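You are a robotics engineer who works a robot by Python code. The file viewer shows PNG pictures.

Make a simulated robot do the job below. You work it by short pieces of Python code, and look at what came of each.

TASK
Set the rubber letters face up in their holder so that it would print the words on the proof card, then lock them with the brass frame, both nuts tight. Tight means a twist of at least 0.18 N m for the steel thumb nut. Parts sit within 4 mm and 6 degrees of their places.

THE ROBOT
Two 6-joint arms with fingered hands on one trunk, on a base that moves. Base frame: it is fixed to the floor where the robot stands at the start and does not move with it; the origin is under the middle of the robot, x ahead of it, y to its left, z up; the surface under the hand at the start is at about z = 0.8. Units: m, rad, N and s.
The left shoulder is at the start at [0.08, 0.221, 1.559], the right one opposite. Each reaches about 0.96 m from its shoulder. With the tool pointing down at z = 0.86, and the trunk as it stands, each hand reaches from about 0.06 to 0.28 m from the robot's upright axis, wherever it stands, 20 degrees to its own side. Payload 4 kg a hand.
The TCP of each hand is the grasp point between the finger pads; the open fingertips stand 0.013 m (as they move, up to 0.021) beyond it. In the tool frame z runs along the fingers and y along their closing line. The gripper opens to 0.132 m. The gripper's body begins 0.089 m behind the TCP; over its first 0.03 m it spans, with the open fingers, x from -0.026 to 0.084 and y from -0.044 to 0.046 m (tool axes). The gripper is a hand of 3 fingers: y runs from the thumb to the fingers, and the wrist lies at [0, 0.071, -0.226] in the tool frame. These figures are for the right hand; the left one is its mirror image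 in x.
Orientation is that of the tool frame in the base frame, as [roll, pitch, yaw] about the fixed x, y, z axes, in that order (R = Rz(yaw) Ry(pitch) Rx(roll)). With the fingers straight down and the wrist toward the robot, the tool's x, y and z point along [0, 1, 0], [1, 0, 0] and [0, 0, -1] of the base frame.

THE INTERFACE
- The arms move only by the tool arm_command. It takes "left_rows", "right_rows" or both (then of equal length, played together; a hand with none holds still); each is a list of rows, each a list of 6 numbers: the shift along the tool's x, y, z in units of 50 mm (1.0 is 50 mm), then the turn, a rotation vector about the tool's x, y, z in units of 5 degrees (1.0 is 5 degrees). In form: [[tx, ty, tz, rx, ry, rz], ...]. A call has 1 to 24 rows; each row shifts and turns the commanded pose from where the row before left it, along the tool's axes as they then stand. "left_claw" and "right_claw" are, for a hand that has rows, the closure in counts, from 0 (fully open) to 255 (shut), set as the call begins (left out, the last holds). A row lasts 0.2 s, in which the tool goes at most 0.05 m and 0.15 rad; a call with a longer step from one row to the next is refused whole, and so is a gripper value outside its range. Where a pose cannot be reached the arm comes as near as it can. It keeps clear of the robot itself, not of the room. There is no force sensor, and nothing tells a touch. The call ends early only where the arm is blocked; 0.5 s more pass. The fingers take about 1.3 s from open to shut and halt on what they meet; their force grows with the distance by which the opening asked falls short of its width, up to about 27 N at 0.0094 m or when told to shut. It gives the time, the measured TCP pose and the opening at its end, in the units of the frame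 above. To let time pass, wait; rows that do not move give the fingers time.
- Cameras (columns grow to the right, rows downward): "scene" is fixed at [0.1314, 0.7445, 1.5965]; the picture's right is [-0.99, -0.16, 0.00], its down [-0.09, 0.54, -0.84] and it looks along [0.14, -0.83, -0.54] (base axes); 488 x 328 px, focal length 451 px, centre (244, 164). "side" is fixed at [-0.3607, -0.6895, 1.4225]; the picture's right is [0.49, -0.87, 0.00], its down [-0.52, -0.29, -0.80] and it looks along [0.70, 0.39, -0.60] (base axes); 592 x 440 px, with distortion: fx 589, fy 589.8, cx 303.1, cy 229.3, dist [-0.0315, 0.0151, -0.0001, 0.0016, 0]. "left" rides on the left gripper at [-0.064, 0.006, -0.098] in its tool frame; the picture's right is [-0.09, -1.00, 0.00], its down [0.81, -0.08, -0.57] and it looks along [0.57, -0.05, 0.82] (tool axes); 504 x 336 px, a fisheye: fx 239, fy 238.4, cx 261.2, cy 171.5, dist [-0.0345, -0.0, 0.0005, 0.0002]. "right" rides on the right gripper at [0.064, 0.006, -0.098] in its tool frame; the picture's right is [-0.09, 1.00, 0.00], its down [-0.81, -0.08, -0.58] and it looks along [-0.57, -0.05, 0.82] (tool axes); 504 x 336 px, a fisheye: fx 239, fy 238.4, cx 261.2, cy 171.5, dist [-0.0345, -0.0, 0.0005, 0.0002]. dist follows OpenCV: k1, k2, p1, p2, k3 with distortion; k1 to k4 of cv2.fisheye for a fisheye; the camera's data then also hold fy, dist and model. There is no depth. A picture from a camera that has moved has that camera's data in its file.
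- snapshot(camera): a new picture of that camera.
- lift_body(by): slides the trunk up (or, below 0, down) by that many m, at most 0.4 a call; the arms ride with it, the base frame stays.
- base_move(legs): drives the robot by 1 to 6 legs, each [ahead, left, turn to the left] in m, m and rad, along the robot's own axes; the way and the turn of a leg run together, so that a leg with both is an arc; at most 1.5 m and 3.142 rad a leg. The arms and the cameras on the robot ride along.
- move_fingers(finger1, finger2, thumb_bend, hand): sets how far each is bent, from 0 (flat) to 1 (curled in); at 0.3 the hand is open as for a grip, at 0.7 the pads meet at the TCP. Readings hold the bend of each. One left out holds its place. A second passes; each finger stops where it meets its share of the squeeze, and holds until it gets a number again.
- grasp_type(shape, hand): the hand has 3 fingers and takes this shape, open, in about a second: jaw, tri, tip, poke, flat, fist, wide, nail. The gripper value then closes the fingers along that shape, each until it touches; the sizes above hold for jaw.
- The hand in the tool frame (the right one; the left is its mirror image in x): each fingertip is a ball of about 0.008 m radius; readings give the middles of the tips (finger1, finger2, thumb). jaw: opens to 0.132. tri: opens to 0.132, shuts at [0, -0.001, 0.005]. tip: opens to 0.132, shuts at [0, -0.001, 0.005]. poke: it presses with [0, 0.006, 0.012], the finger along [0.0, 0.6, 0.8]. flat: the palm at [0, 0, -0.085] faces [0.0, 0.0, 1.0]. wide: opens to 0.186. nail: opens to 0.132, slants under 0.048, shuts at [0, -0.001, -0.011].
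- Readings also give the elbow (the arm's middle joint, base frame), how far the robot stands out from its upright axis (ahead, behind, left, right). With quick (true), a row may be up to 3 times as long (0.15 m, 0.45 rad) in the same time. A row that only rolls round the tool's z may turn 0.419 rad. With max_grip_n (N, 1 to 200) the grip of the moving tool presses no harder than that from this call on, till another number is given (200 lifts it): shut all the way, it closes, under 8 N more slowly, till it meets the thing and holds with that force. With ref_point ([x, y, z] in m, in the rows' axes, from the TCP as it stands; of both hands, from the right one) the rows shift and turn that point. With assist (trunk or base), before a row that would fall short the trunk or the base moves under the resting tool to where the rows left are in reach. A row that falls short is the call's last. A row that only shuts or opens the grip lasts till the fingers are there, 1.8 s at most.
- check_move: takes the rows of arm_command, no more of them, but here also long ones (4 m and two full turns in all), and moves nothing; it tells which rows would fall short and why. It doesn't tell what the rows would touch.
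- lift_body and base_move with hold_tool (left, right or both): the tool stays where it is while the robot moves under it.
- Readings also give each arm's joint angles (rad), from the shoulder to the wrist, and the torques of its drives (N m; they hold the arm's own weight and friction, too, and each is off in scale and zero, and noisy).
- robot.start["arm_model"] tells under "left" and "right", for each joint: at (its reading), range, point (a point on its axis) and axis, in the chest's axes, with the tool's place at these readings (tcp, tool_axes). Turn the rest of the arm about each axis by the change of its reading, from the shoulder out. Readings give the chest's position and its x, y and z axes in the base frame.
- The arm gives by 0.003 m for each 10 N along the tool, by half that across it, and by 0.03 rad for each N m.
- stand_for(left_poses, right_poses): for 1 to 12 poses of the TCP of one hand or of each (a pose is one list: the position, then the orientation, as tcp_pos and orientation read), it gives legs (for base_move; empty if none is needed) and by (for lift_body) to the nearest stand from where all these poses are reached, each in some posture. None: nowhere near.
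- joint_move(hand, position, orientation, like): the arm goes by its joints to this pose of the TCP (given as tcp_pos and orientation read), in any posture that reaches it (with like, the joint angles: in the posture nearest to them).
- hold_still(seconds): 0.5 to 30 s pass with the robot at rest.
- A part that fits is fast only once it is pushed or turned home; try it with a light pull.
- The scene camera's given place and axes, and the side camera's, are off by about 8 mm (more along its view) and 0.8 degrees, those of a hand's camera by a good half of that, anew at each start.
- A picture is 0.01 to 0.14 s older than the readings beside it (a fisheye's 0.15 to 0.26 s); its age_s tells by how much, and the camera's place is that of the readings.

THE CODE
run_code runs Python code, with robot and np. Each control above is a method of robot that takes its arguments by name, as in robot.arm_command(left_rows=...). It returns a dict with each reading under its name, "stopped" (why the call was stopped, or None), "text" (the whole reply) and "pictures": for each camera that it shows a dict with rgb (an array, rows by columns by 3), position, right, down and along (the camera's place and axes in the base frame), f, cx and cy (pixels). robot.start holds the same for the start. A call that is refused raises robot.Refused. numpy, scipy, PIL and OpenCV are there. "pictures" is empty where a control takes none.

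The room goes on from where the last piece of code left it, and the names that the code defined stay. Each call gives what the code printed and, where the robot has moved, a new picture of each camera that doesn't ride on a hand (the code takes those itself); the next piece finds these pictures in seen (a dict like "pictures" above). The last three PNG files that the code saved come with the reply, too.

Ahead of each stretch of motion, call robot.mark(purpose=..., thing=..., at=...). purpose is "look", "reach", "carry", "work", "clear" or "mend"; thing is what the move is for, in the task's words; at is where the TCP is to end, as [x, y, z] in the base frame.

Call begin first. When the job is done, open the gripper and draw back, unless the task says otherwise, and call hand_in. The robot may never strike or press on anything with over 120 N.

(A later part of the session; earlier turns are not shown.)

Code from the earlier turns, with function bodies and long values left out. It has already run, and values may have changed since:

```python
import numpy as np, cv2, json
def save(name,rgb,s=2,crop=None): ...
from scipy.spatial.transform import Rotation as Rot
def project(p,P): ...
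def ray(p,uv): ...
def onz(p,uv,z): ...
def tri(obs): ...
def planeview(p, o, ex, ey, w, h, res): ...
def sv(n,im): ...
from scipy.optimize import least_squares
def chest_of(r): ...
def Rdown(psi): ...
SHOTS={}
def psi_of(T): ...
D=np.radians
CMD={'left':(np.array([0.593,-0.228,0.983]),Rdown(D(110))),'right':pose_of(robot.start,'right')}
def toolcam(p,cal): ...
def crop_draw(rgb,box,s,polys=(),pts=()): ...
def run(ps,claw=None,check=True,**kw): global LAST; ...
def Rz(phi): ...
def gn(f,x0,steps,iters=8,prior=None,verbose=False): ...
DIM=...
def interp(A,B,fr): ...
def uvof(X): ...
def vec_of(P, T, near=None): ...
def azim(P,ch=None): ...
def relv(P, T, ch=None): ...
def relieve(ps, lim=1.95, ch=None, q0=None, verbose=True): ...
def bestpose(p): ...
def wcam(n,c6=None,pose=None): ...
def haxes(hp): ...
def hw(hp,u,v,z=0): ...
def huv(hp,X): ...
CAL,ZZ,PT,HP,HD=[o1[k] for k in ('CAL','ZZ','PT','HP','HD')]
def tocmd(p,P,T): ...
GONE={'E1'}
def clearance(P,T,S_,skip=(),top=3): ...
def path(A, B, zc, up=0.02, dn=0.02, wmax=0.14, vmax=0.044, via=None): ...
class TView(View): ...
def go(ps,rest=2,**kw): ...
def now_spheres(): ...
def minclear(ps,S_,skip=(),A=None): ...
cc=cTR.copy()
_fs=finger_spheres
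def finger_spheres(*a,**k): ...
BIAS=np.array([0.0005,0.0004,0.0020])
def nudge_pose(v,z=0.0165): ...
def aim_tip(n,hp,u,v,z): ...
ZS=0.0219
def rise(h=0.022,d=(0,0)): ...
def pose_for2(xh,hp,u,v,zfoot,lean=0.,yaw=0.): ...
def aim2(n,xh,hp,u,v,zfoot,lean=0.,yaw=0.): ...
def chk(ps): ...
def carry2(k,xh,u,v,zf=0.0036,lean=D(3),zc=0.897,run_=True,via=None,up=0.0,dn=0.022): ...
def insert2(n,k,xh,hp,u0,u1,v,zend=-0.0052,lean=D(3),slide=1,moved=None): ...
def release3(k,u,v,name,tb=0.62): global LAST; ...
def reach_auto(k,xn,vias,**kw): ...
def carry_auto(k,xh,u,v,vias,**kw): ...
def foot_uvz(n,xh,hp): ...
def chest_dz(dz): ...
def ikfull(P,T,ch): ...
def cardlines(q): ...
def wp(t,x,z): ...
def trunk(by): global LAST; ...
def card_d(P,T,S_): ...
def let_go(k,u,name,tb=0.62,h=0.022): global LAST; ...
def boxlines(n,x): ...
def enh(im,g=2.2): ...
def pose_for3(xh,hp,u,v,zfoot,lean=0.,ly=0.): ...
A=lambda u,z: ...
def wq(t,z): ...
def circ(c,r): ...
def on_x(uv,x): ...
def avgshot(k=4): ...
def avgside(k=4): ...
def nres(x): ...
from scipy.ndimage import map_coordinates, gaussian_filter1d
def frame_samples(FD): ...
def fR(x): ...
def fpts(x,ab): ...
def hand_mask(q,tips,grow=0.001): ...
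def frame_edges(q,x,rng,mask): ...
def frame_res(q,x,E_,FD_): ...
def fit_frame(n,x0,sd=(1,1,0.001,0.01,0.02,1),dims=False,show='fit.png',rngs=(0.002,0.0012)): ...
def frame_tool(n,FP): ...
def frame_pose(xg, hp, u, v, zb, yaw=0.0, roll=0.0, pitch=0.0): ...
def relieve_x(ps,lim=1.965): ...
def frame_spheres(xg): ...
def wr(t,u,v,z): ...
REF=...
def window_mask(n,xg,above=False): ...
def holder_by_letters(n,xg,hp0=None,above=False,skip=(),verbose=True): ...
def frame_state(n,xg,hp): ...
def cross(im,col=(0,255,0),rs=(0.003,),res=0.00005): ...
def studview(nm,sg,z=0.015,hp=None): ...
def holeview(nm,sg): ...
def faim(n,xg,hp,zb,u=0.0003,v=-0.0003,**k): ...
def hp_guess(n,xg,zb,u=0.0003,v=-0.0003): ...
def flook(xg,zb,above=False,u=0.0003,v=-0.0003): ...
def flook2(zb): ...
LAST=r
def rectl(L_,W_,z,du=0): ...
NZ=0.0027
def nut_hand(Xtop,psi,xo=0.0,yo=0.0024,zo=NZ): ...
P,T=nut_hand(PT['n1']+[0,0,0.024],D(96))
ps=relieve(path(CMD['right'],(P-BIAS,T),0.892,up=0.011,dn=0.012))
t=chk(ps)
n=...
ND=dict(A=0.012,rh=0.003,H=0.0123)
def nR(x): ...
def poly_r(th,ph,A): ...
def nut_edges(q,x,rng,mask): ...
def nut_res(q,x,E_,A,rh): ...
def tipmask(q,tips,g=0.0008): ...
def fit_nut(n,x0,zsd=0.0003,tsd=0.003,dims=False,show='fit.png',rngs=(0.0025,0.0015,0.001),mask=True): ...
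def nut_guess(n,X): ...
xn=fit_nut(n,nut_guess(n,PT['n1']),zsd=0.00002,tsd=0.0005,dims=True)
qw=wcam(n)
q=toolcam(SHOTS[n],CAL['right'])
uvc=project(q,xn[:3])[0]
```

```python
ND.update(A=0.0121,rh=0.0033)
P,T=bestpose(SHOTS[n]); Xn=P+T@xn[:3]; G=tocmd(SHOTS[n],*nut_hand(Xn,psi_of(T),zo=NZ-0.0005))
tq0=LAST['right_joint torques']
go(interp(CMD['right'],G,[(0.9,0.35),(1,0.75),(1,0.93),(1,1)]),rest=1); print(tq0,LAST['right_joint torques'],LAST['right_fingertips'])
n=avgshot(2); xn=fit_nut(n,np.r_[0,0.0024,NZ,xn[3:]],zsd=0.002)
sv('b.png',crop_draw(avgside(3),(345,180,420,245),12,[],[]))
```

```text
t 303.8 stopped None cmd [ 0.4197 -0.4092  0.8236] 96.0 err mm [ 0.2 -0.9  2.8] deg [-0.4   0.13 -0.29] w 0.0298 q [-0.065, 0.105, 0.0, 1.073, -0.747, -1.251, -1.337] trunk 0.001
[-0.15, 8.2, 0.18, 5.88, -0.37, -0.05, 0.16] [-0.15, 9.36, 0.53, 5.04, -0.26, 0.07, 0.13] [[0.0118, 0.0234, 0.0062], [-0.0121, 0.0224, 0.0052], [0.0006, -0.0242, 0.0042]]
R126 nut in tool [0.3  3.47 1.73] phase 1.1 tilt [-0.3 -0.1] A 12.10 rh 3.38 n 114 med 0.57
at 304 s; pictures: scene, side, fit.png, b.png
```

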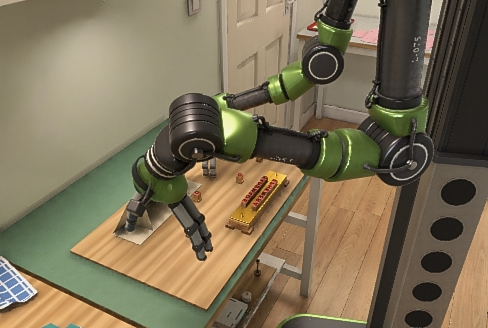

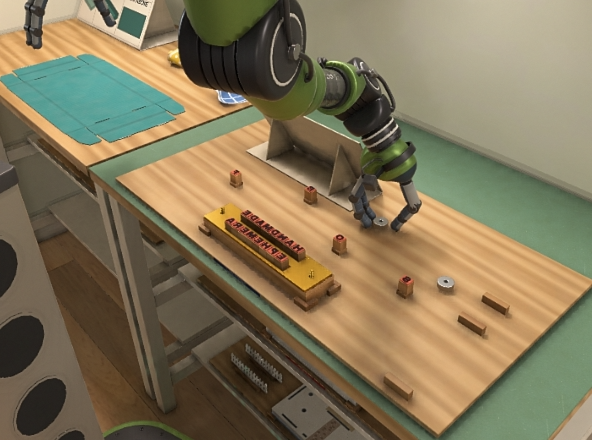

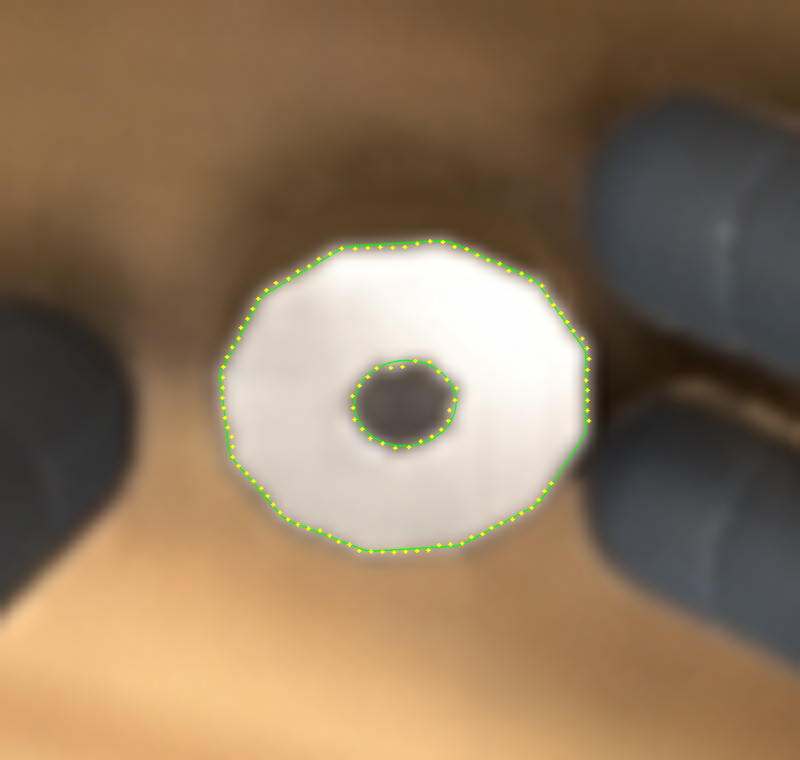

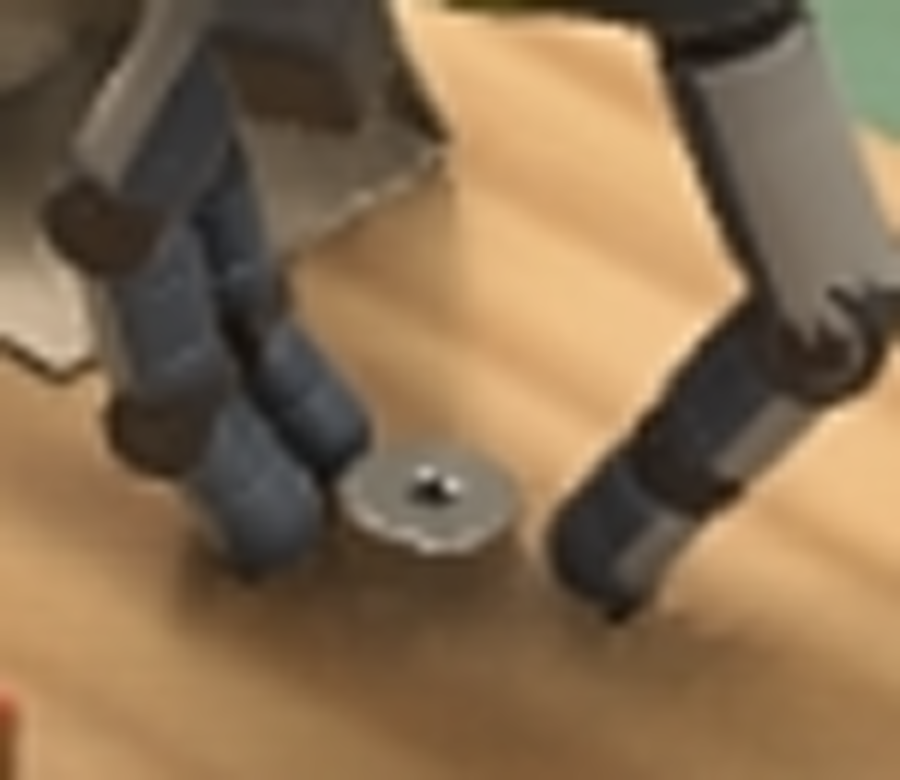

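```python
robot.mark(purpose='carry',thing='steel thumb nut',at=hw(HP,0.11,0,0.025).tolist())
P,T=CMD['right']
run([CMD['right']],claw=255,max_grip_n=10); print(LAST['right_fingertips'])
go([(P+[0,0,dz],T) for dz in (0.004,0.012,0.022)],rest=1); print(LAST['right_fingertips'])
n=avgshot(3); xn=fit_nut(n,np.r_[0,0.0024,xn[2],xn[3:]],zsd=0.002,tsd=0.05)
sv('b.png',crop_draw(avgside(4),(345,170,420,235),12,[],[]))
```

```text
t 305.1 stopped None cmd [ 0.4197 -0.4092  0.8236] 96.0 err mm [ 0.4 -0.8  2.5] deg [-0.4   0.13 -0.29] w 0.0164 q [-0.065, 0.105, 0.0, 1.073, -0.747, -1.251, -1.335] trunk 0.001
[[0.0119, 0.0158, 0.005], [-0.0125, 0.0152, 0.0051], [-0.0005, -0.0172, 0.0032]]
t 306.3 stopped None cmd [ 0.4197 -0.4092  0.8456] 96.0 err mm [ 0.6 -0.5  1.7] deg [ 0.12  0.24 -0.24] w 0.0154 q [-0.059, 0.072, 0.0, 1.185, -0.723, -1.306, -1.398] trunk 0.001
[[0.0119, 0.0149, 0.0054], [-0.0129, 0.015, 0.0055], [-0.0005, -0.0172, 0.0032]]
R127 nut in tool [-0.19  1.98  2.45] phase 2.4 tilt [-0.8  0.9] A 12.10 rh 3.30 n 76 med 0.49
at 306 s; pictures: scene, side, fit.png, b.png
```

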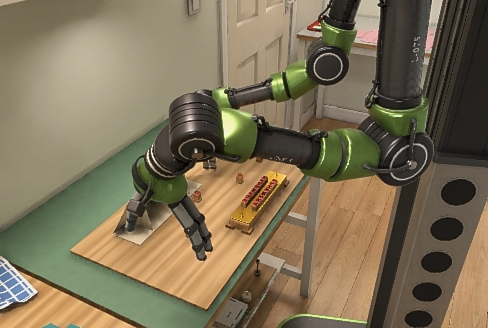

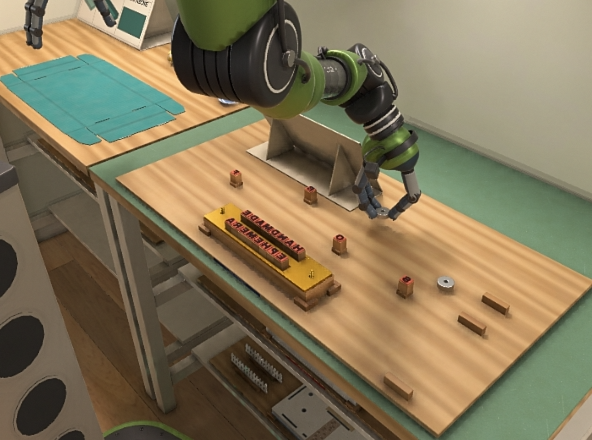

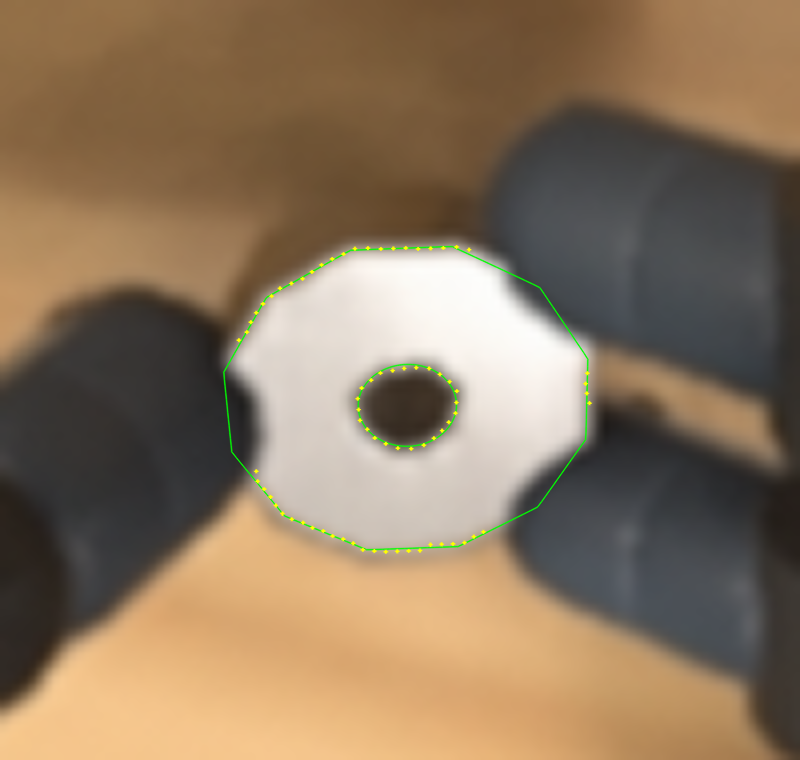

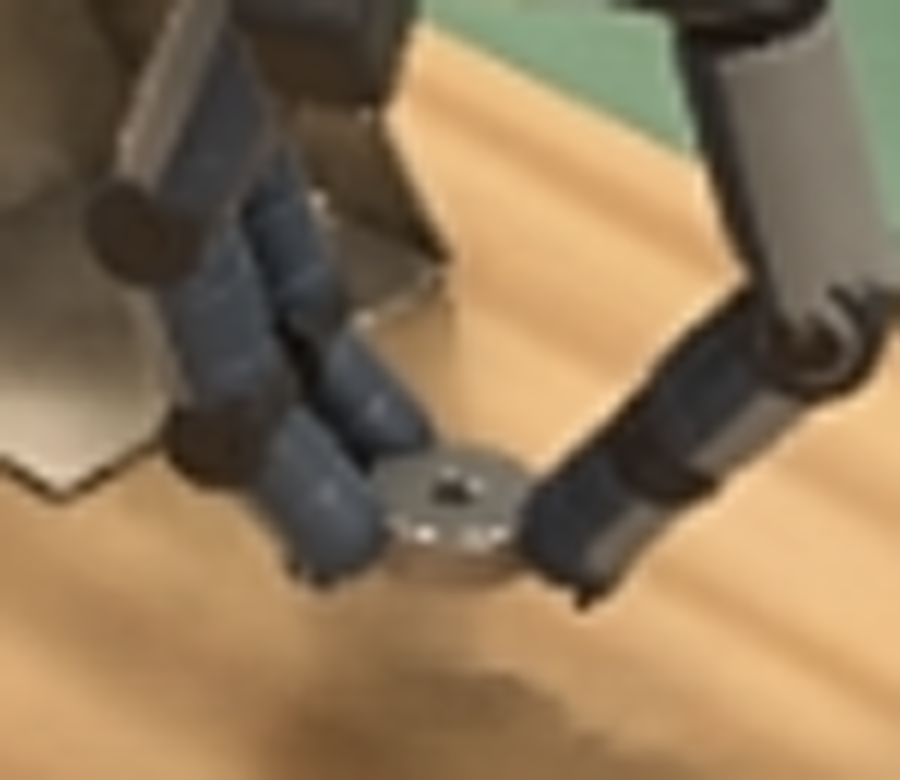

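```python
GONE.add('n1')
def nut_pose(xn,hp,sg,zb,psi,du=0.,dv=0.):
    T=Rdown(psi); return hw(hp,sg*0.11+du,dv,zb+ND['H'])-T@xn[:3],T
def nut_spheres(xn):
    th=np.linspace(0,2*np.pi,12,endpoint=False); return np.array([[xn[0]+0.0105*np.cos(t),xn[1]+0.0105*np.sin(t),xn[2]+ND['H']-0.002,0.002] for t in th]+[[xn[0],xn[1],xn[2]+ND['H']-0.002,0.002]])
P,T=nut_pose(xn,HP,1,0.021,D(196))
print(np.degrees(relv(P,T)[3]),ikfull(P,T,chest_of(LAST)))
ps=relieve(path(CMD['right'],(P-BIAS,T),0.882,up=0.0,dn=0.010)); S_=np.r_[now_spheres(),nut_spheres(xn)]; mc=minclear(ps,S_); print(mc); t=chk(ps); print(t)
if t.startswith('every') and mc[0][1]>3:
    go(ps,rest=2); n=avgshot(3); save('right.png',SHOTS[n]['rgb'],2)
    xn=fit_nut(n,xn,zsd=0.0005,tsd=0.03)
    sv('b.png',crop_draw(avgside(4),(185,165,265,240),12,[],[]))
```

```text
195.99999999999994 (array([-0.73695803, -0.29416801,  0.        ,  1.63202277, -0.43143504,
       -0.73926109, -2.45281073]), np.float64(1.559089030420306e-07))
14 rows; lean max 0.0 end 0.0 elbow min 1.38 j6 -1.33..-0.73 |j7| 2.47 err 0.0000
[('stud1', 6.0), ('@E1', 11.5), ('card', 15.2), ('@A2', 15.5)]
every row is in reach
t 309.9 stopped None cmd [ 0.2861 -0.173   0.8732] -164.0 err mm [1.  0.3 1. ] deg [ 0.2   0.15 -0.26] w 0.0149 q [-0.744, -0.297, 0.0, 1.634, -0.438, -0.742, -2.438] trunk 0.001
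R128 nut in tool [0.36 1.38 1.57] phase 4.7 tilt [-1.  -2.7] A 12.11 rh 3.09 n 78 med 0.93
at 310 s; pictures: scene, side, right.png, fit.png, b.png
```

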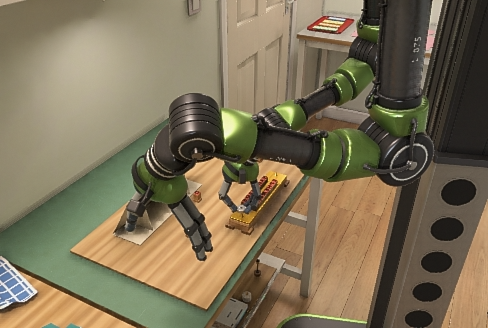

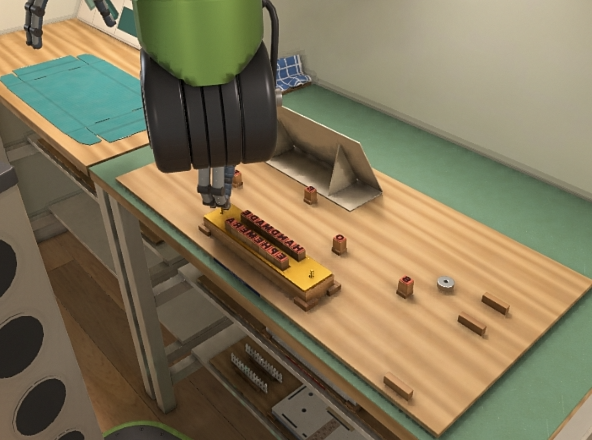

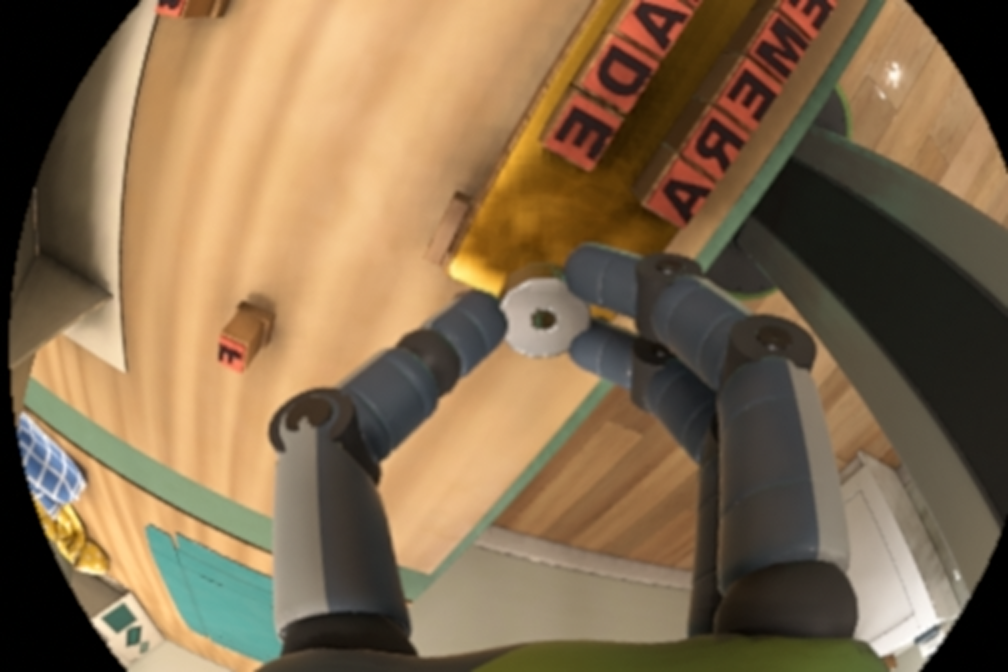

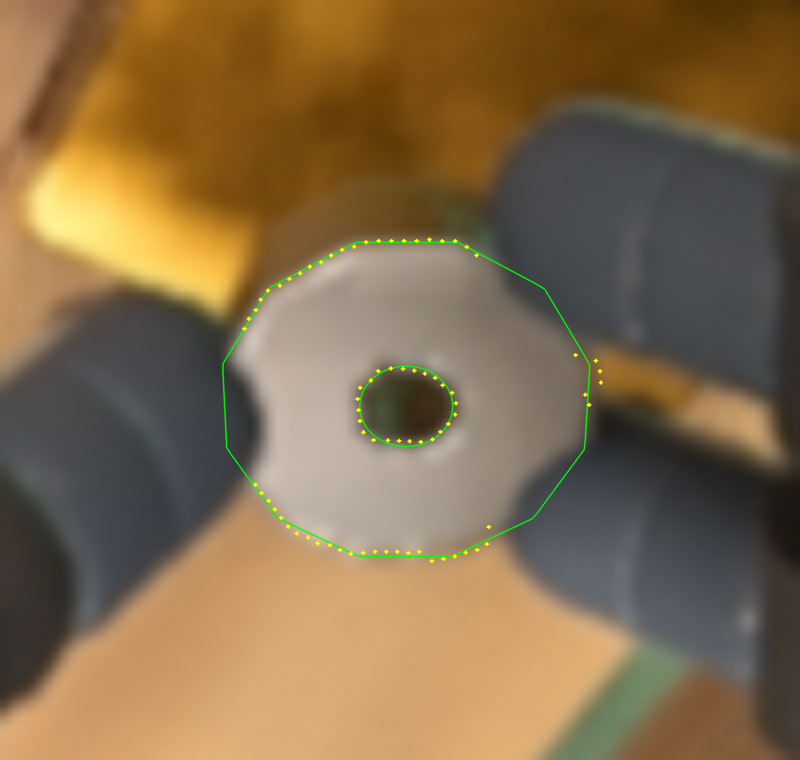

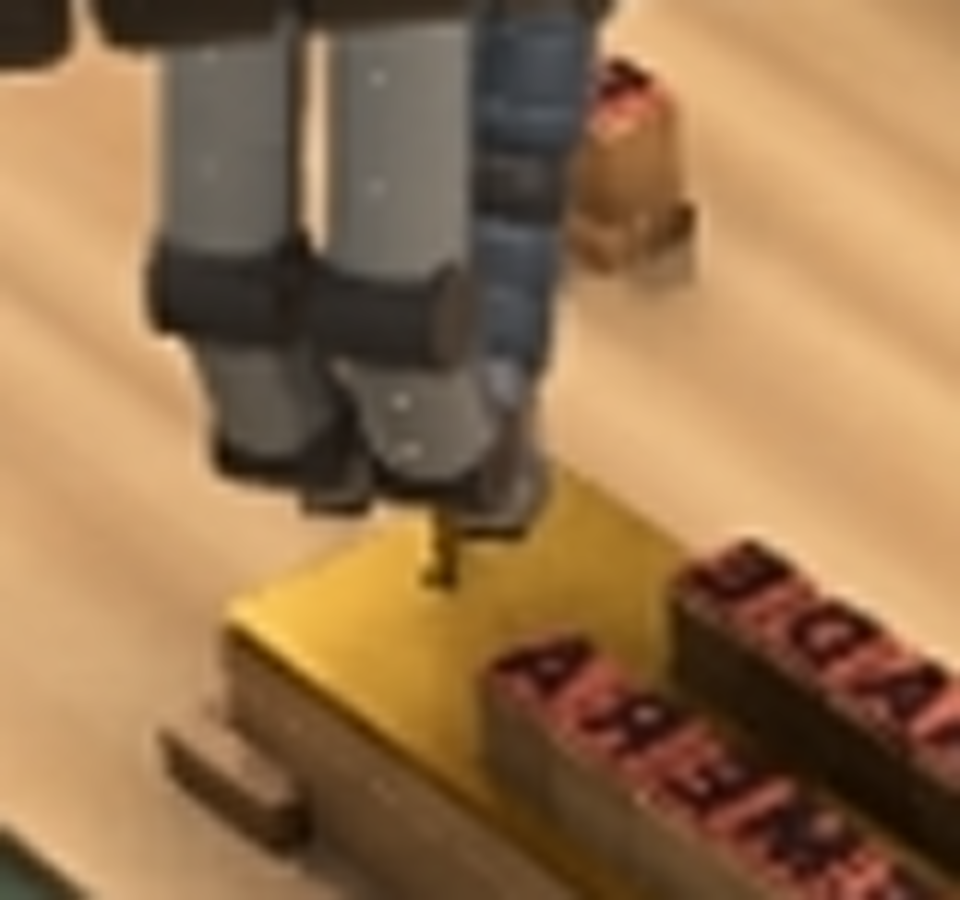

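```python
for k,d in dict(M2=0.4,E2=0.4,H2=0.6,A1=0.2,M1=-0.3).items(): REF[k]=(REF[k][0],REF[k][1]+d)
def letter_mask(n): 
    q=toolcam(SHOTS[n],CAL['right']); return (~tipmask(q,SHOTS[n]['tips'],0.001)).astype(float)
def holder_near(n,hp0,nmin=3,verbose=True):
    q=wcam(n); mk=letter_mask(n); best=None; a,b=haxes(hp0)
    def vis(k):
        uv=project(q,hw(hp0,REF[k][0]/1000+np.array([-.007,.007,.007,-.007]),REF[k][1]/1000+np.array([-.006,-.006,.006,.006]),ZS)).round().astype(int)
        return (uv[:,1]>4).all() and (uv[:,1]<320).all() and (np.hypot(uv[:,0]-261,uv[:,1]-171)<235).all() and mk[uv[:,1].clip(0,335),uv[:,0].clip(0,503)].mean()>0.7
    ks=sorted([k for k in REF if vis(k)],key=lambda k:np.linalg.norm(hw(hp0,REF[k][0]/1000,REF[k][1]/1000,ZS)-q['position']))[:8]
    def fit1(k,hp,big):
        u,v=np.array(REF[k])/1000; vw=TView(q,hw(hp,u,v,ZS),Rz(hp[3]),k[0],mk)
        x,e=gn(lambda x:vw.res(hw(hp,x[0],x[1],ZS),Rz(hp[3]+x[2]),DIM),np.array([u,v,0.]),np.array([2e-4,2e-4,0.02])*(2.5 if big else 1),prior=(np.array([u,v,0.]),np.array([1,1,0.02]),20.))
        return hw(hp,x[0],x[1],ZS),e
    for du in (0,-0.002,0.002):
        for dv in (0,-0.002,0.002):
            h=np.r_[hp0[:3]+a*du+b*dv,hp0[3]]; X,e=fit1(ks[0],h,True)
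            if best is None or e<best[0]-0.3: best=(e,X-hw(hp0,REF[ks[0]][0]/1000,REF[ks[0]][1]/1000,ZS))
    hp=np.r_[hp0[:3]+best[1],hp0[3]]; ref=np.array([REF[k] for k in ks])/1000
    for rep in range(2):
        o=[fit1(k,hp,rep==0) for k in ks]; UV=project(q,np.array([X for X,e in o])); es=np.array([e for X,e in o])
        lres=lambda x:huv(x,onz(q,UV,x[2]+ZS))[:,:2]-ref
        hp=least_squares(lambda x:np.r_[(lres(x)/0.00025*(es<16)[:,None]).ravel(),(x[2]-HP[2]+0.0005)/0.001,(x[3]-HP[3]+D(0.1))/D(0.3)],hp,loss='soft_l1',x_scale=[1e-3,1e-3,1e-3,1e-2]).x
    if verbose: print({k:(np.round(r_*1000,1).tolist(),round(e)) for k,r_,e in zip(ks,lres(hp),es)},'holder d',np.round(huv(HP,hp[:3])*1000,2),round(np.degrees(hp[3]-HP[3]),2))
    return hp
def nut_state(n,xn,hp,sg):
    P,T=bestpose(SHOTS[n]); U=huv(hp,P+T@(xn[:3]+[0,0,ND['H']]))*1000-[sg*110,0,0]; print('nut bottom off the stud axis (u,v) and height',np.round(U,2)); return U
XNH=np.r_[0.0,0.0015,0.0021,xn[3],0,0]
hp=holder_near(n,HP); U=nut_state(n,XNH,hp,1)
qw=wcam(n); a,b=haxes(hp); im=planeview(qw,hw(hp,0.14,0.04,0.003),-a,-b,0.09,0.08,0.0001)
for u in (0.1255,0.073): cv2.line(im,(int((0.14-u)/0.0001),0),(int((0.14-u)/0.0001),799),(0,255,0),1)
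for v in (0.0289,-0.0289): cv2.line(im,(0,int((0.04-v)/0.0001)),(899,int((0.04-v)/0.0001)),(0,255,0),1)
sv('a.png',im)
sc=np.mean([robot.snapshot(camera='scene')['pictures']['scene']['rgb'].astype(float) for _ in range(6)],0).astype(np.uint8); sv('c.png',crop_draw(sc,(215,185,275,240),14,[],[]))
```

```text
{'D1': ([-0.0, -0.2], 9), 'E1': ([0.0, 0.1], 8), 'R': ([-0.0, 0.1], 5), 'A2': ([0.0, -0.0], 7), 'E3': ([-0.0, -0.0], 7), 'M2': ([0.1, -0.0], 10)} holder d [ 0.48 -1.   -0.83] -0.19
nut bottom off the stud axis (u,v) and height [-0.41  1.53 21.46]
at 310 s; pictures: a.png, c.png
```

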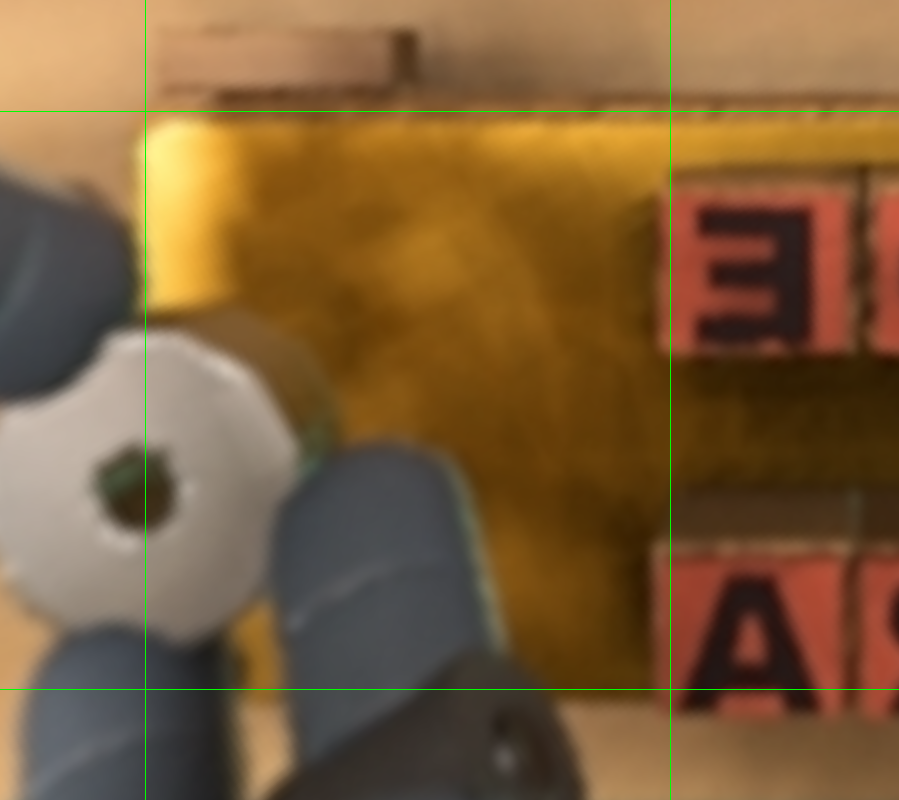

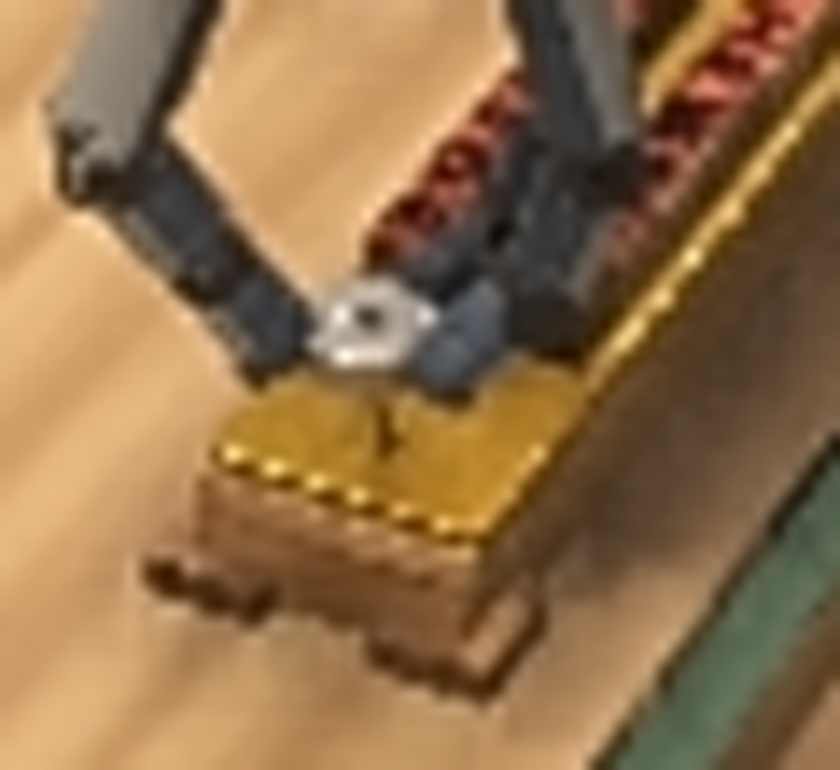

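```python
def naim(n,xn,hp,sg,zb,psi=None,du=0.,dv=0.):
    if psi is None: psi=psi_of(bestpose(SHOTS[n])[1])
    return tocmd(SHOTS[n],*nut_pose(xn,hp,sg,zb,psi,du,dv))
def nlook(sg,hp,xn,box=None):
    n=avgshot(3); x=fit_nut(n,xn,zsd=0.0005,tsd=0.02); hp=holder_near(n,hp); U=nut_state(n,np.r_[XNH[:3],0,0,0],hp,sg); print('   by this fit',end=' '); nut_state(n,x,hp,sg)
    print(LAST['right_fingertips'],LAST['right_joint torques']); return n,x,hp,U
print(LAST['right_joint torques'])
go([naim(n,XNH,hp,1,z) for z in (0.019,0.0165,0.0155)],rest=1)
n,xn,hp,U=nlook(1,hp,xn)
```

```text
[-0.8, 2.73, 0.32, 6.68, 0.03, 0.3, 0.1]
t 311.0 stopped None cmd [ 0.2848 -0.1721  0.8673] -164.0 err mm [-0.5  0.5  1.6] deg [ 0.34  0.18 -0.37] w 0.0149 q [-0.75, -0.293, 0.0, 1.614, -0.45, -0.731, -2.419] trunk 0.001
R129 nut in tool [0.44 1.38 1.44] phase 2.4 tilt [-0.9 -2.7] A 12.10 rh 3.09 n 78 med 0.77
{'D1': ([-0.0, -0.2], 8), 'E1': ([-0.0, 0.1], 8), 'R': ([-0.0, 0.1], 6), 'A2': ([0.0, -0.1], 8), 'E3': ([0.0, 0.0], 8)} holder d [ 0.25 -1.81 -0.68] -0.14
nut bottom off the stud axis (u,v) and height [-0.08 -0.3  16.02]
   by this fit nut bottom off the stud axis (u,v) and height [-0.38  0.05 16.68]
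[[0.0119, 0.0149, 0.0054], [-0.0116, 0.0152, 0.0054], [-0.0005, -0.0172, 0.0032]] [-0.91, 2.95, 0.36, 6.27, -0.12, 0.47, 0.08]
at 311 s; pictures: scene, side, fit.png
```

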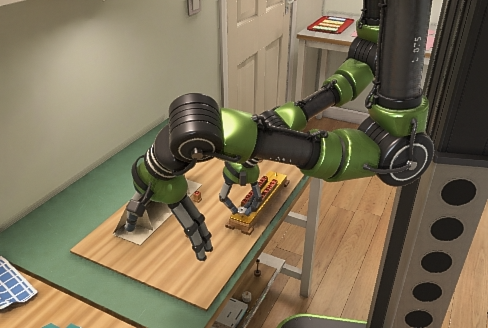

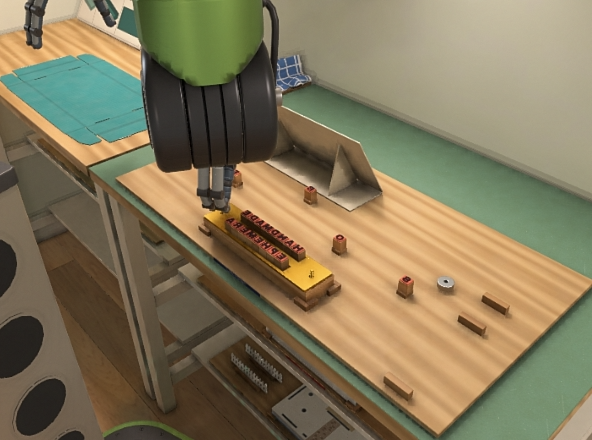

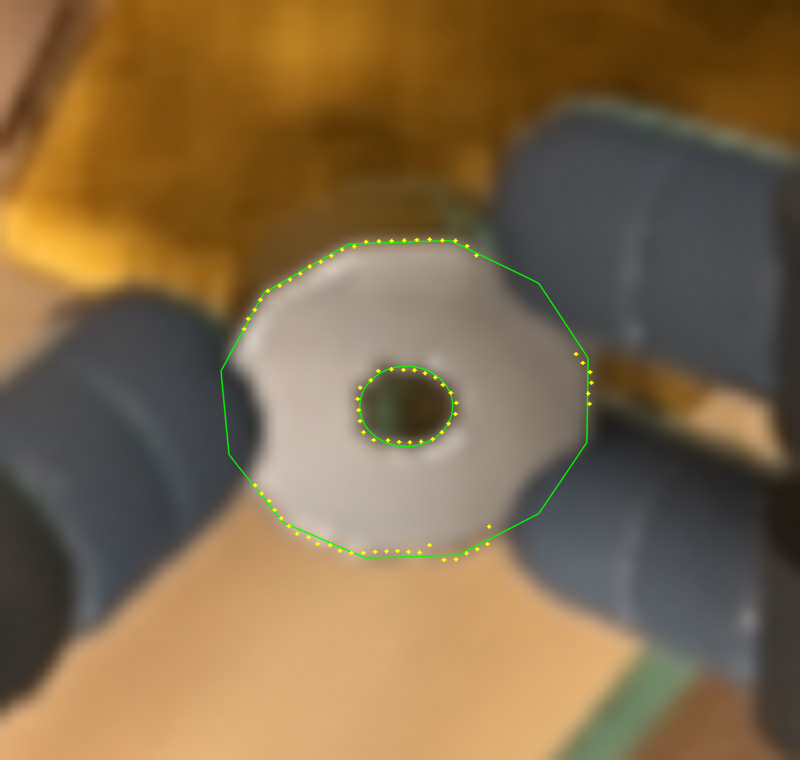

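```python
go([naim(n,XNH,hp,1,z) for z in (0.0145,0.013,0.012)],rest=1)
n,xn,hp,U=nlook(1,hp,xn)
```

```text
t 312.1 stopped None cmd [ 0.2851 -0.172   0.8632] -164.0 err mm [0.6 0.5 2.9] deg [-0.09  0.28 -0.31] w 0.0149 q [-0.754, -0.284, 0.0, 1.595, -0.464, -0.73, -2.409] trunk 0.001
R130 nut in tool [0.7  1.42 1.07] phase 2.9 tilt [-0.6 -2. ] A 12.11 rh 3.09 n 77 med 0.95
{'D1': ([-0.0, -0.1], 9), 'E1': ([0.0, 0.2], 9), 'R': ([-0.0, 0.1], 7), 'A2': ([-0.0, -0.1], 8), 'E3': ([-0.0, 0.0], 8), 'M2': ([0.0, -0.1], 10)} holder d [ 0.46 -1.61 -0.32] -0.2
nut bottom off the stud axis (u,v) and height [ 0.1   0.37 12.34]
   by this fit nut bottom off the stud axis (u,v) and height [-0.43  0.83 13.38]
[[0.0119, 0.0149, 0.0054], [-0.0116, 0.0152, 0.0054], [-0.0005, -0.0172, 0.0032]] [-0.77, 3.47, 0.39, 6.28, -0.22, 0.52, 0.15]
at 312 s; pictures: scene, side, fit.png
```

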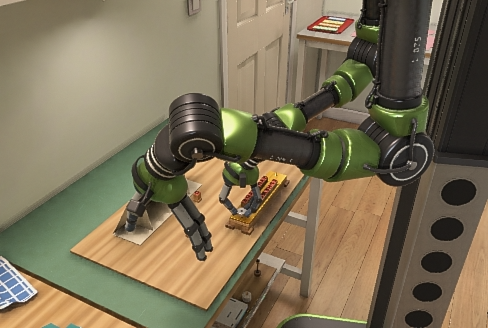

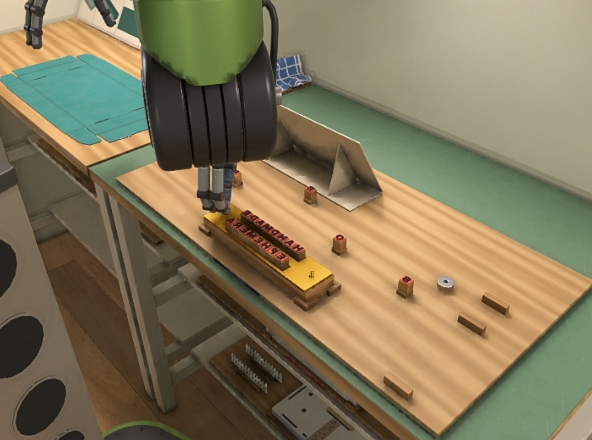

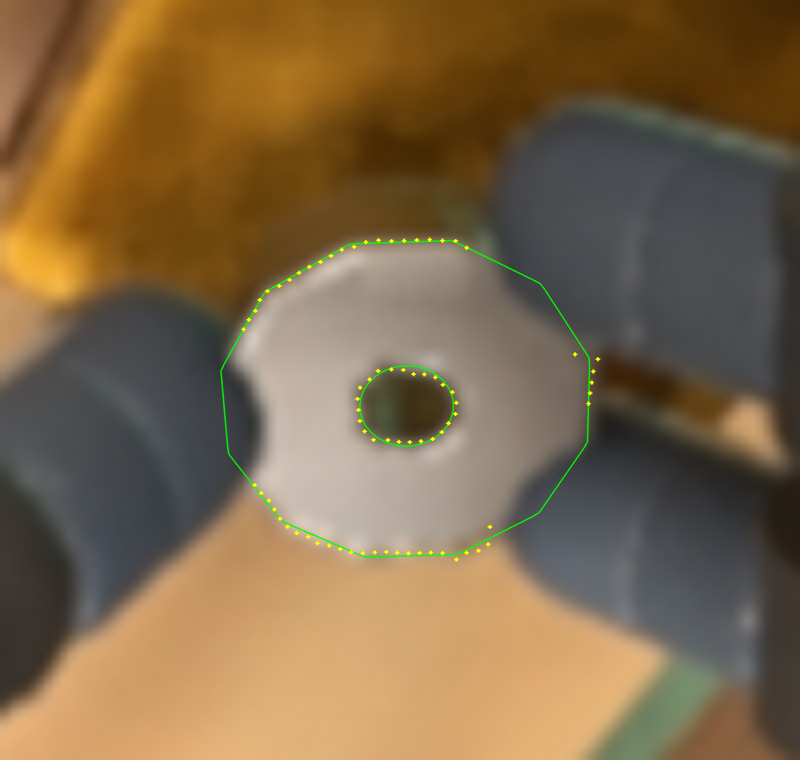

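```python
go([naim(n,XNH,hp,1,z,dv=-0.0001) for z in (0.011,0.0095,0.008)],rest=1)
n,xn,hp,U=nlook(1,hp,np.r_[XNH[:3],xn[3],0,0])
def scv(box,s=14,k=5): return crop_draw(np.mean([robot.snapshot(camera='scene')['pictures']['scene']['rgb'].astype(float) for _ in range(k)],0).astype(np.uint8),box,s,[],[])
sv('c.png',scv((215,185,275,240)))
```

```text
t 313.2 stopped None cmd [ 0.2846 -0.1721  0.8589] -164.0 err mm [-0.6 -0.1  2.9] deg [ 0.11 -0.07 -0.2 ] w 0.0148 q [-0.756, -0.288, 0.0, 1.583, -0.475, -0.705, -2.391] trunk 0.001
R131 nut in tool [0.68 1.15 1.43] phase 5.5 tilt [ 0.9 -1.3] A 12.11 rh 3.20 n 77 med 0.53
{'D1': ([0.0, -0.1], 10), 'E1': ([-0.0, 0.1], 9), 'R': ([-0.0, 0.1], 7), 'A2': ([0.0, -0.2], 8), 'E3': ([-0.0, 0.0], 9)} holder d [ 0.02 -2.23 -0.47] -0.09
nut bottom off the stud axis (u,v) and height [-0.29 -0.01  8.13]
   by this fit nut bottom off the stud axis (u,v) and height [-0.66  0.66  8.79]
[[0.0119, 0.0149, 0.0054], [-0.0116, 0.0142, 0.0046], [0.0001, -0.0179, 0.0041]] [-0.96, 2.66, 0.21, 5.07, 0.34, 0.53, 0.14]
at 313 s; pictures: scene, side, fit.png, c.png
```

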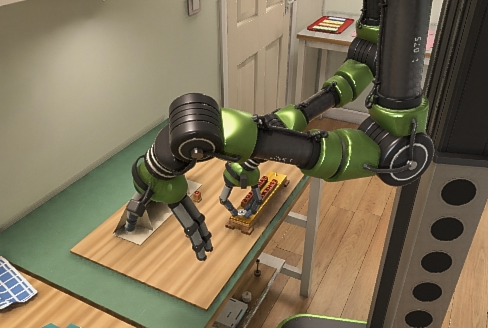

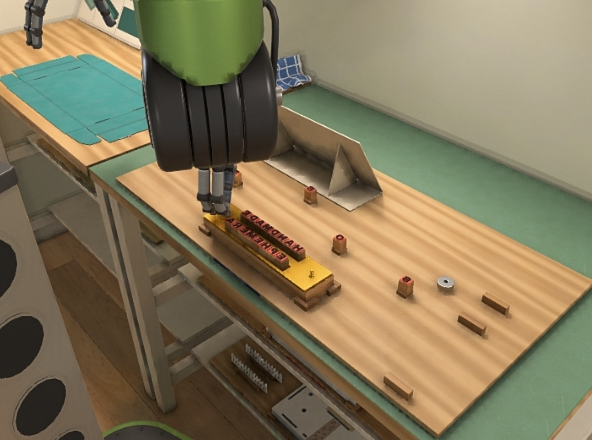

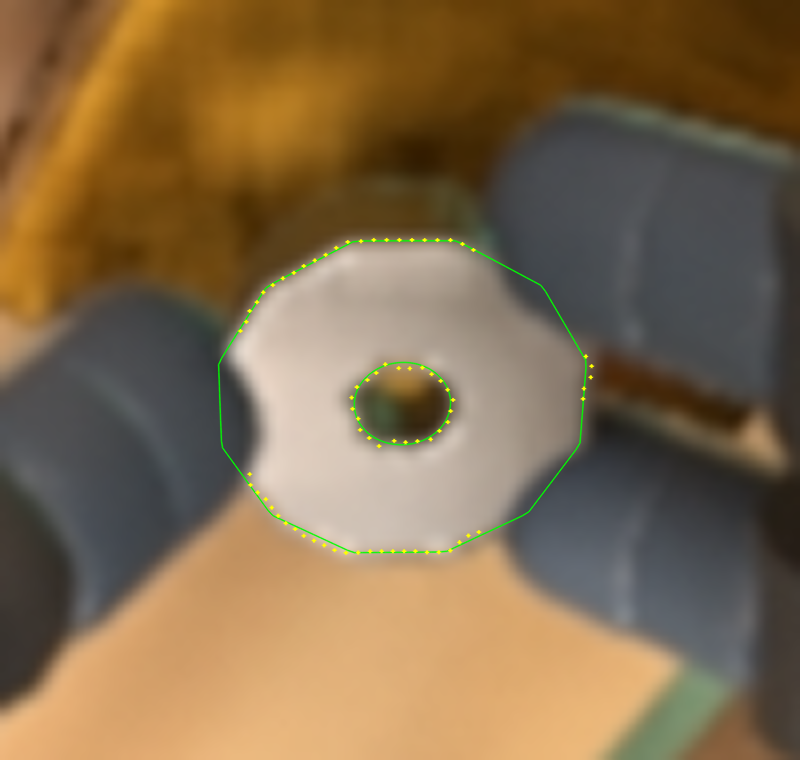

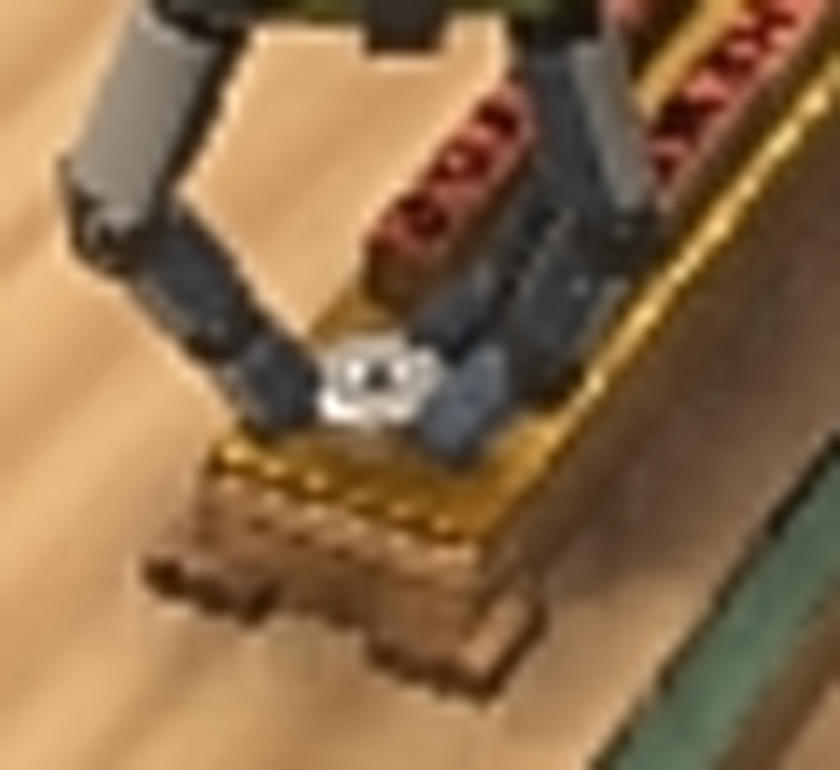

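```python
YO=np.array([0.0,0.0013,0.0])
def axis_now(): P,T=CMD['right']; return P+T@YO
def turn_poses(ax,psi0,psi1,z0,z1,step=0.147,zf=None,lim=1.985):
    m=int(np.ceil(abs(psi1-psi0)/step)); ps=[]
    for i in range(1,m+1):
        f=i/m; T=Rdown(psi0+(psi1-psi0)*f); z=z0+(z1-z0)*f+(zf(f) if zf else 0); ps.append((np.r_[ax[:2],z]-T@YO,T))
    return relieve(ps,lim=lim,verbose=False)
def psi_now(): return relv(*CMD['right'])[3]
AX=axis_now(); AZ=azim(AX,chest_of(LAST)); print(np.degrees(AZ),np.degrees(psi_now()),np.round(np.degrees(vec_of(*CMD['right'])[4:]),2))
robot.mark(purpose='work',thing='steel thumb nut',at=(AX-[0,0,0.005]).tolist())
ps=turn_poses(AX,psi_now(),psi_now()-D(180),AX[2],AX[2]-0.001); print(len(ps),minclear(ps,now_spheres(),skip=())[:4],chk(ps))
go(ps,rest=1); 
def nlook2(sg,hp,show=True):
    n=avgshot(3); x=fit_nut(n,np.r_[XNH[:3],0,0,0],zsd=0.001,tsd=0.02,show='fit.png' if show else None); hp=holder_near(n,hp,verbose=False); U=nut_state(n,x,hp,sg)
    # height from the ray through the hole's middle and the stud's known axis
    q=wcam(n); d=ray(q,project(toolcam(SHOTS[n],CAL['right']),x[:3]))[0]; A_=hw(hp,sg*0.11,0,0); t=((A_-q['position'])[:2]@d[:2])/(d[:2]@d[:2]); X=q['position']+t*d
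    print('   top height by ray %.2f (miss %.2f), holder dz %.2f'%((X[2]-hp[2])*1000,np.linalg.norm((X-A_)[:2])*1000,(hp[2]-HP[2])*1000),LAST['right_fingertips'],LAST['right_joint torques']); return n,x,hp
n,xn,hp=nlook2(1,hp); save('right.png',SHOTS[n]['rgb'],2)
```

```text
36.496845543675114 195.99871255300027 [ 0.28 -0.03]
22 [('@A2', 3.2), ('@E1', 4.3), ('stud1', 4.5), ('holder', 6.9)] every row is in reach
t 318.2 stopped None cmd [ 0.2821 -0.1728  0.8579] 16.0 err mm [ 1.4 -1.   3.1] deg [-0.34 -0.06 -0.06] w 0.0143 q [-0.586, 0.058, 0.0, 1.244, 0.208, -1.969, 0.321] trunk 0.001
R132 nut in tool [ 1.99  1.54 -0.93] phase 3.4 tilt [ 3.2 -0. ] A 12.11 rh 3.03 n 73 med 0.46
nut bottom off the stud axis (u,v) and height [ 0.05 -0.17  9.35]
   top height by ray 21.36 (miss 0.12), holder dz 0.76 [[0.0119, 0.0149, 0.0054], [-0.0116, 0.0142, 0.0046], [-0.0004, -0.0171, 0.0041]] [0.21, 6.79, 0.49, 4.91, 0.05, -0.49, 0.29]
at 318 s; pictures: scene, side, fit.png, right.png
```

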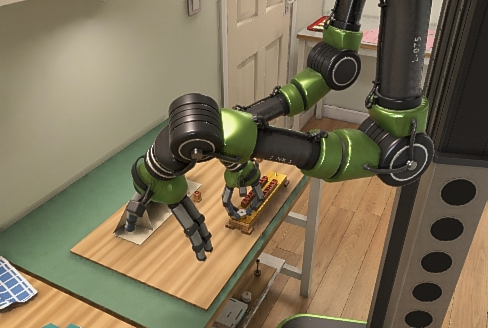

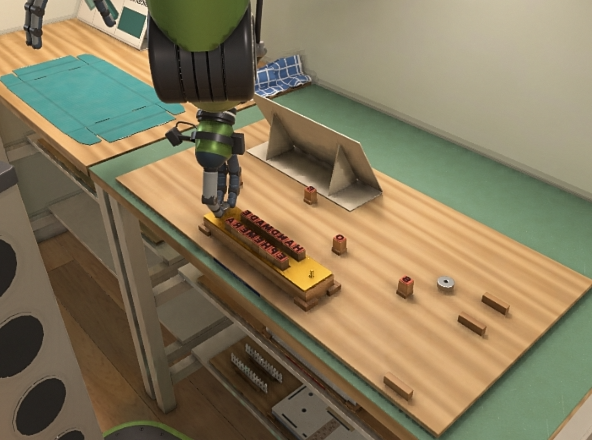

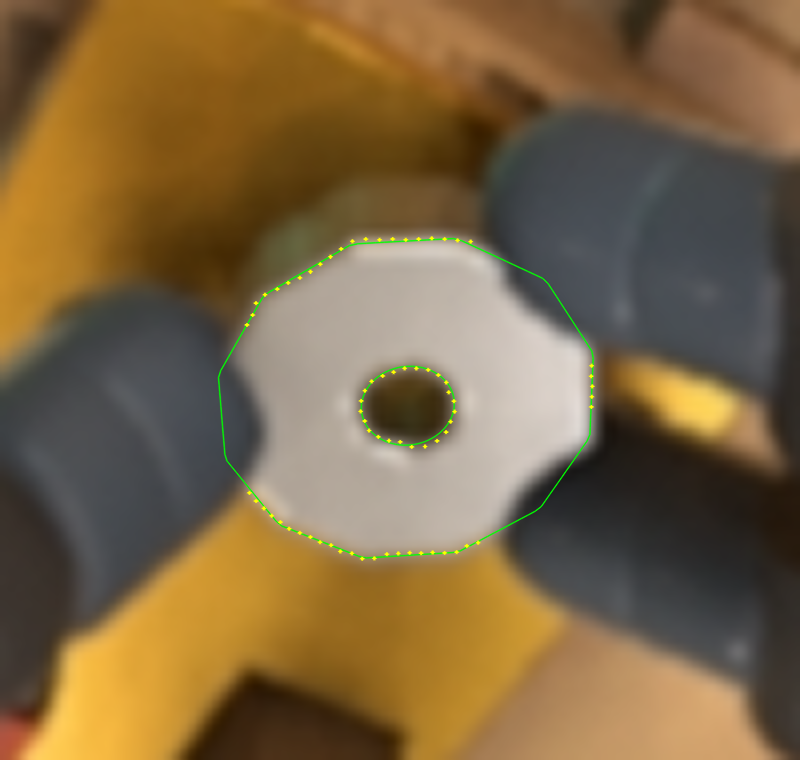

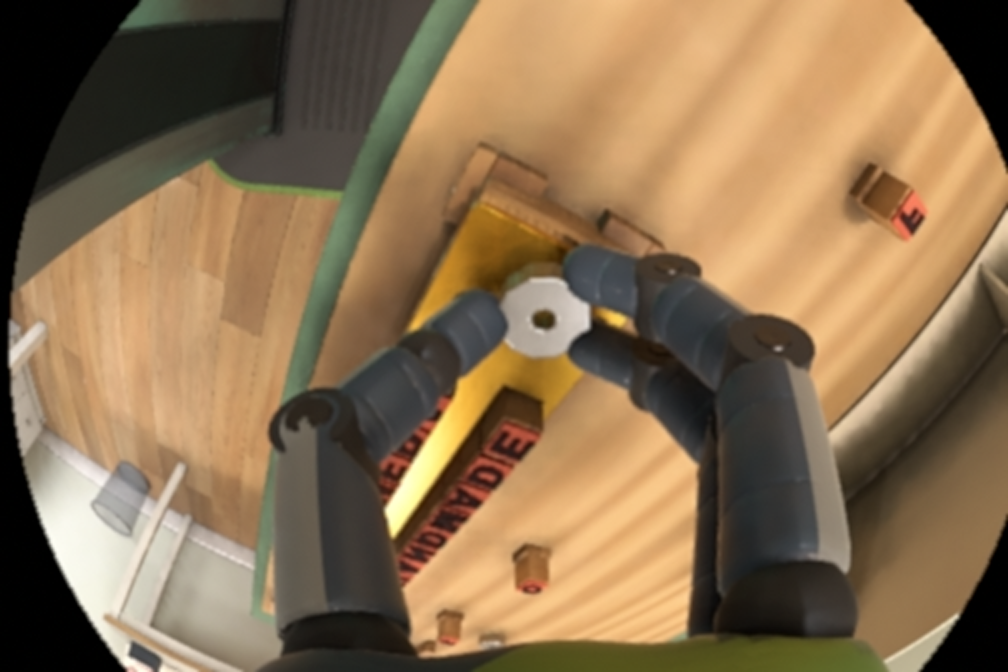

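```python
z=AX[2]-0.001
ps=turn_poses(AX,psi_now(),AZ-D(160),z,z-0.0008); print(len(ps),minclear(ps,now_spheres(),skip=())[:4],chk(ps))
go(ps,rest=1); n,xn,hp=nlook2(1,hp); save('right.png',SHOTS[n]['rgb'],2); sv('c.png',scv((215,185,275,240)))
```

```text
17 [('stud1', 4.5), ('@A2', 5.6), ('@E1', 6.0), ('holder', 6.1)] every row is in reach
t 322.3 stopped None cmd [ 0.284  -0.1714  0.8571] -123.5 err mm [ 0.2 -0.7  3.7] deg [ 0.14 -0.16 -0.19] w 0.0143 q [-0.56, -0.288, 0.0, 1.581, 0.429, -0.682, 2.468] trunk 0.001
R133 nut in tool [ 3.03  1.6  -2.65] phase 4.8 tilt [-0.1 -1. ] A 12.11 rh 2.79 n 69 med 0.38
nut bottom off the stud axis (u,v) and height [-1.05  3.08 12.17]
   top height by ray 19.38 (miss 0.14), holder dz -0.75 [[0.0119, 0.0149, 0.0054], [-0.0116, 0.0142, 0.0046], [-0.0004, -0.0171, 0.0041]] [-1.22, 1.01, 0.38, 5.32, 0.48, 0.32, 0.28]
at 322 s; pictures: scene, side, fit.png, right.png, c.png
```

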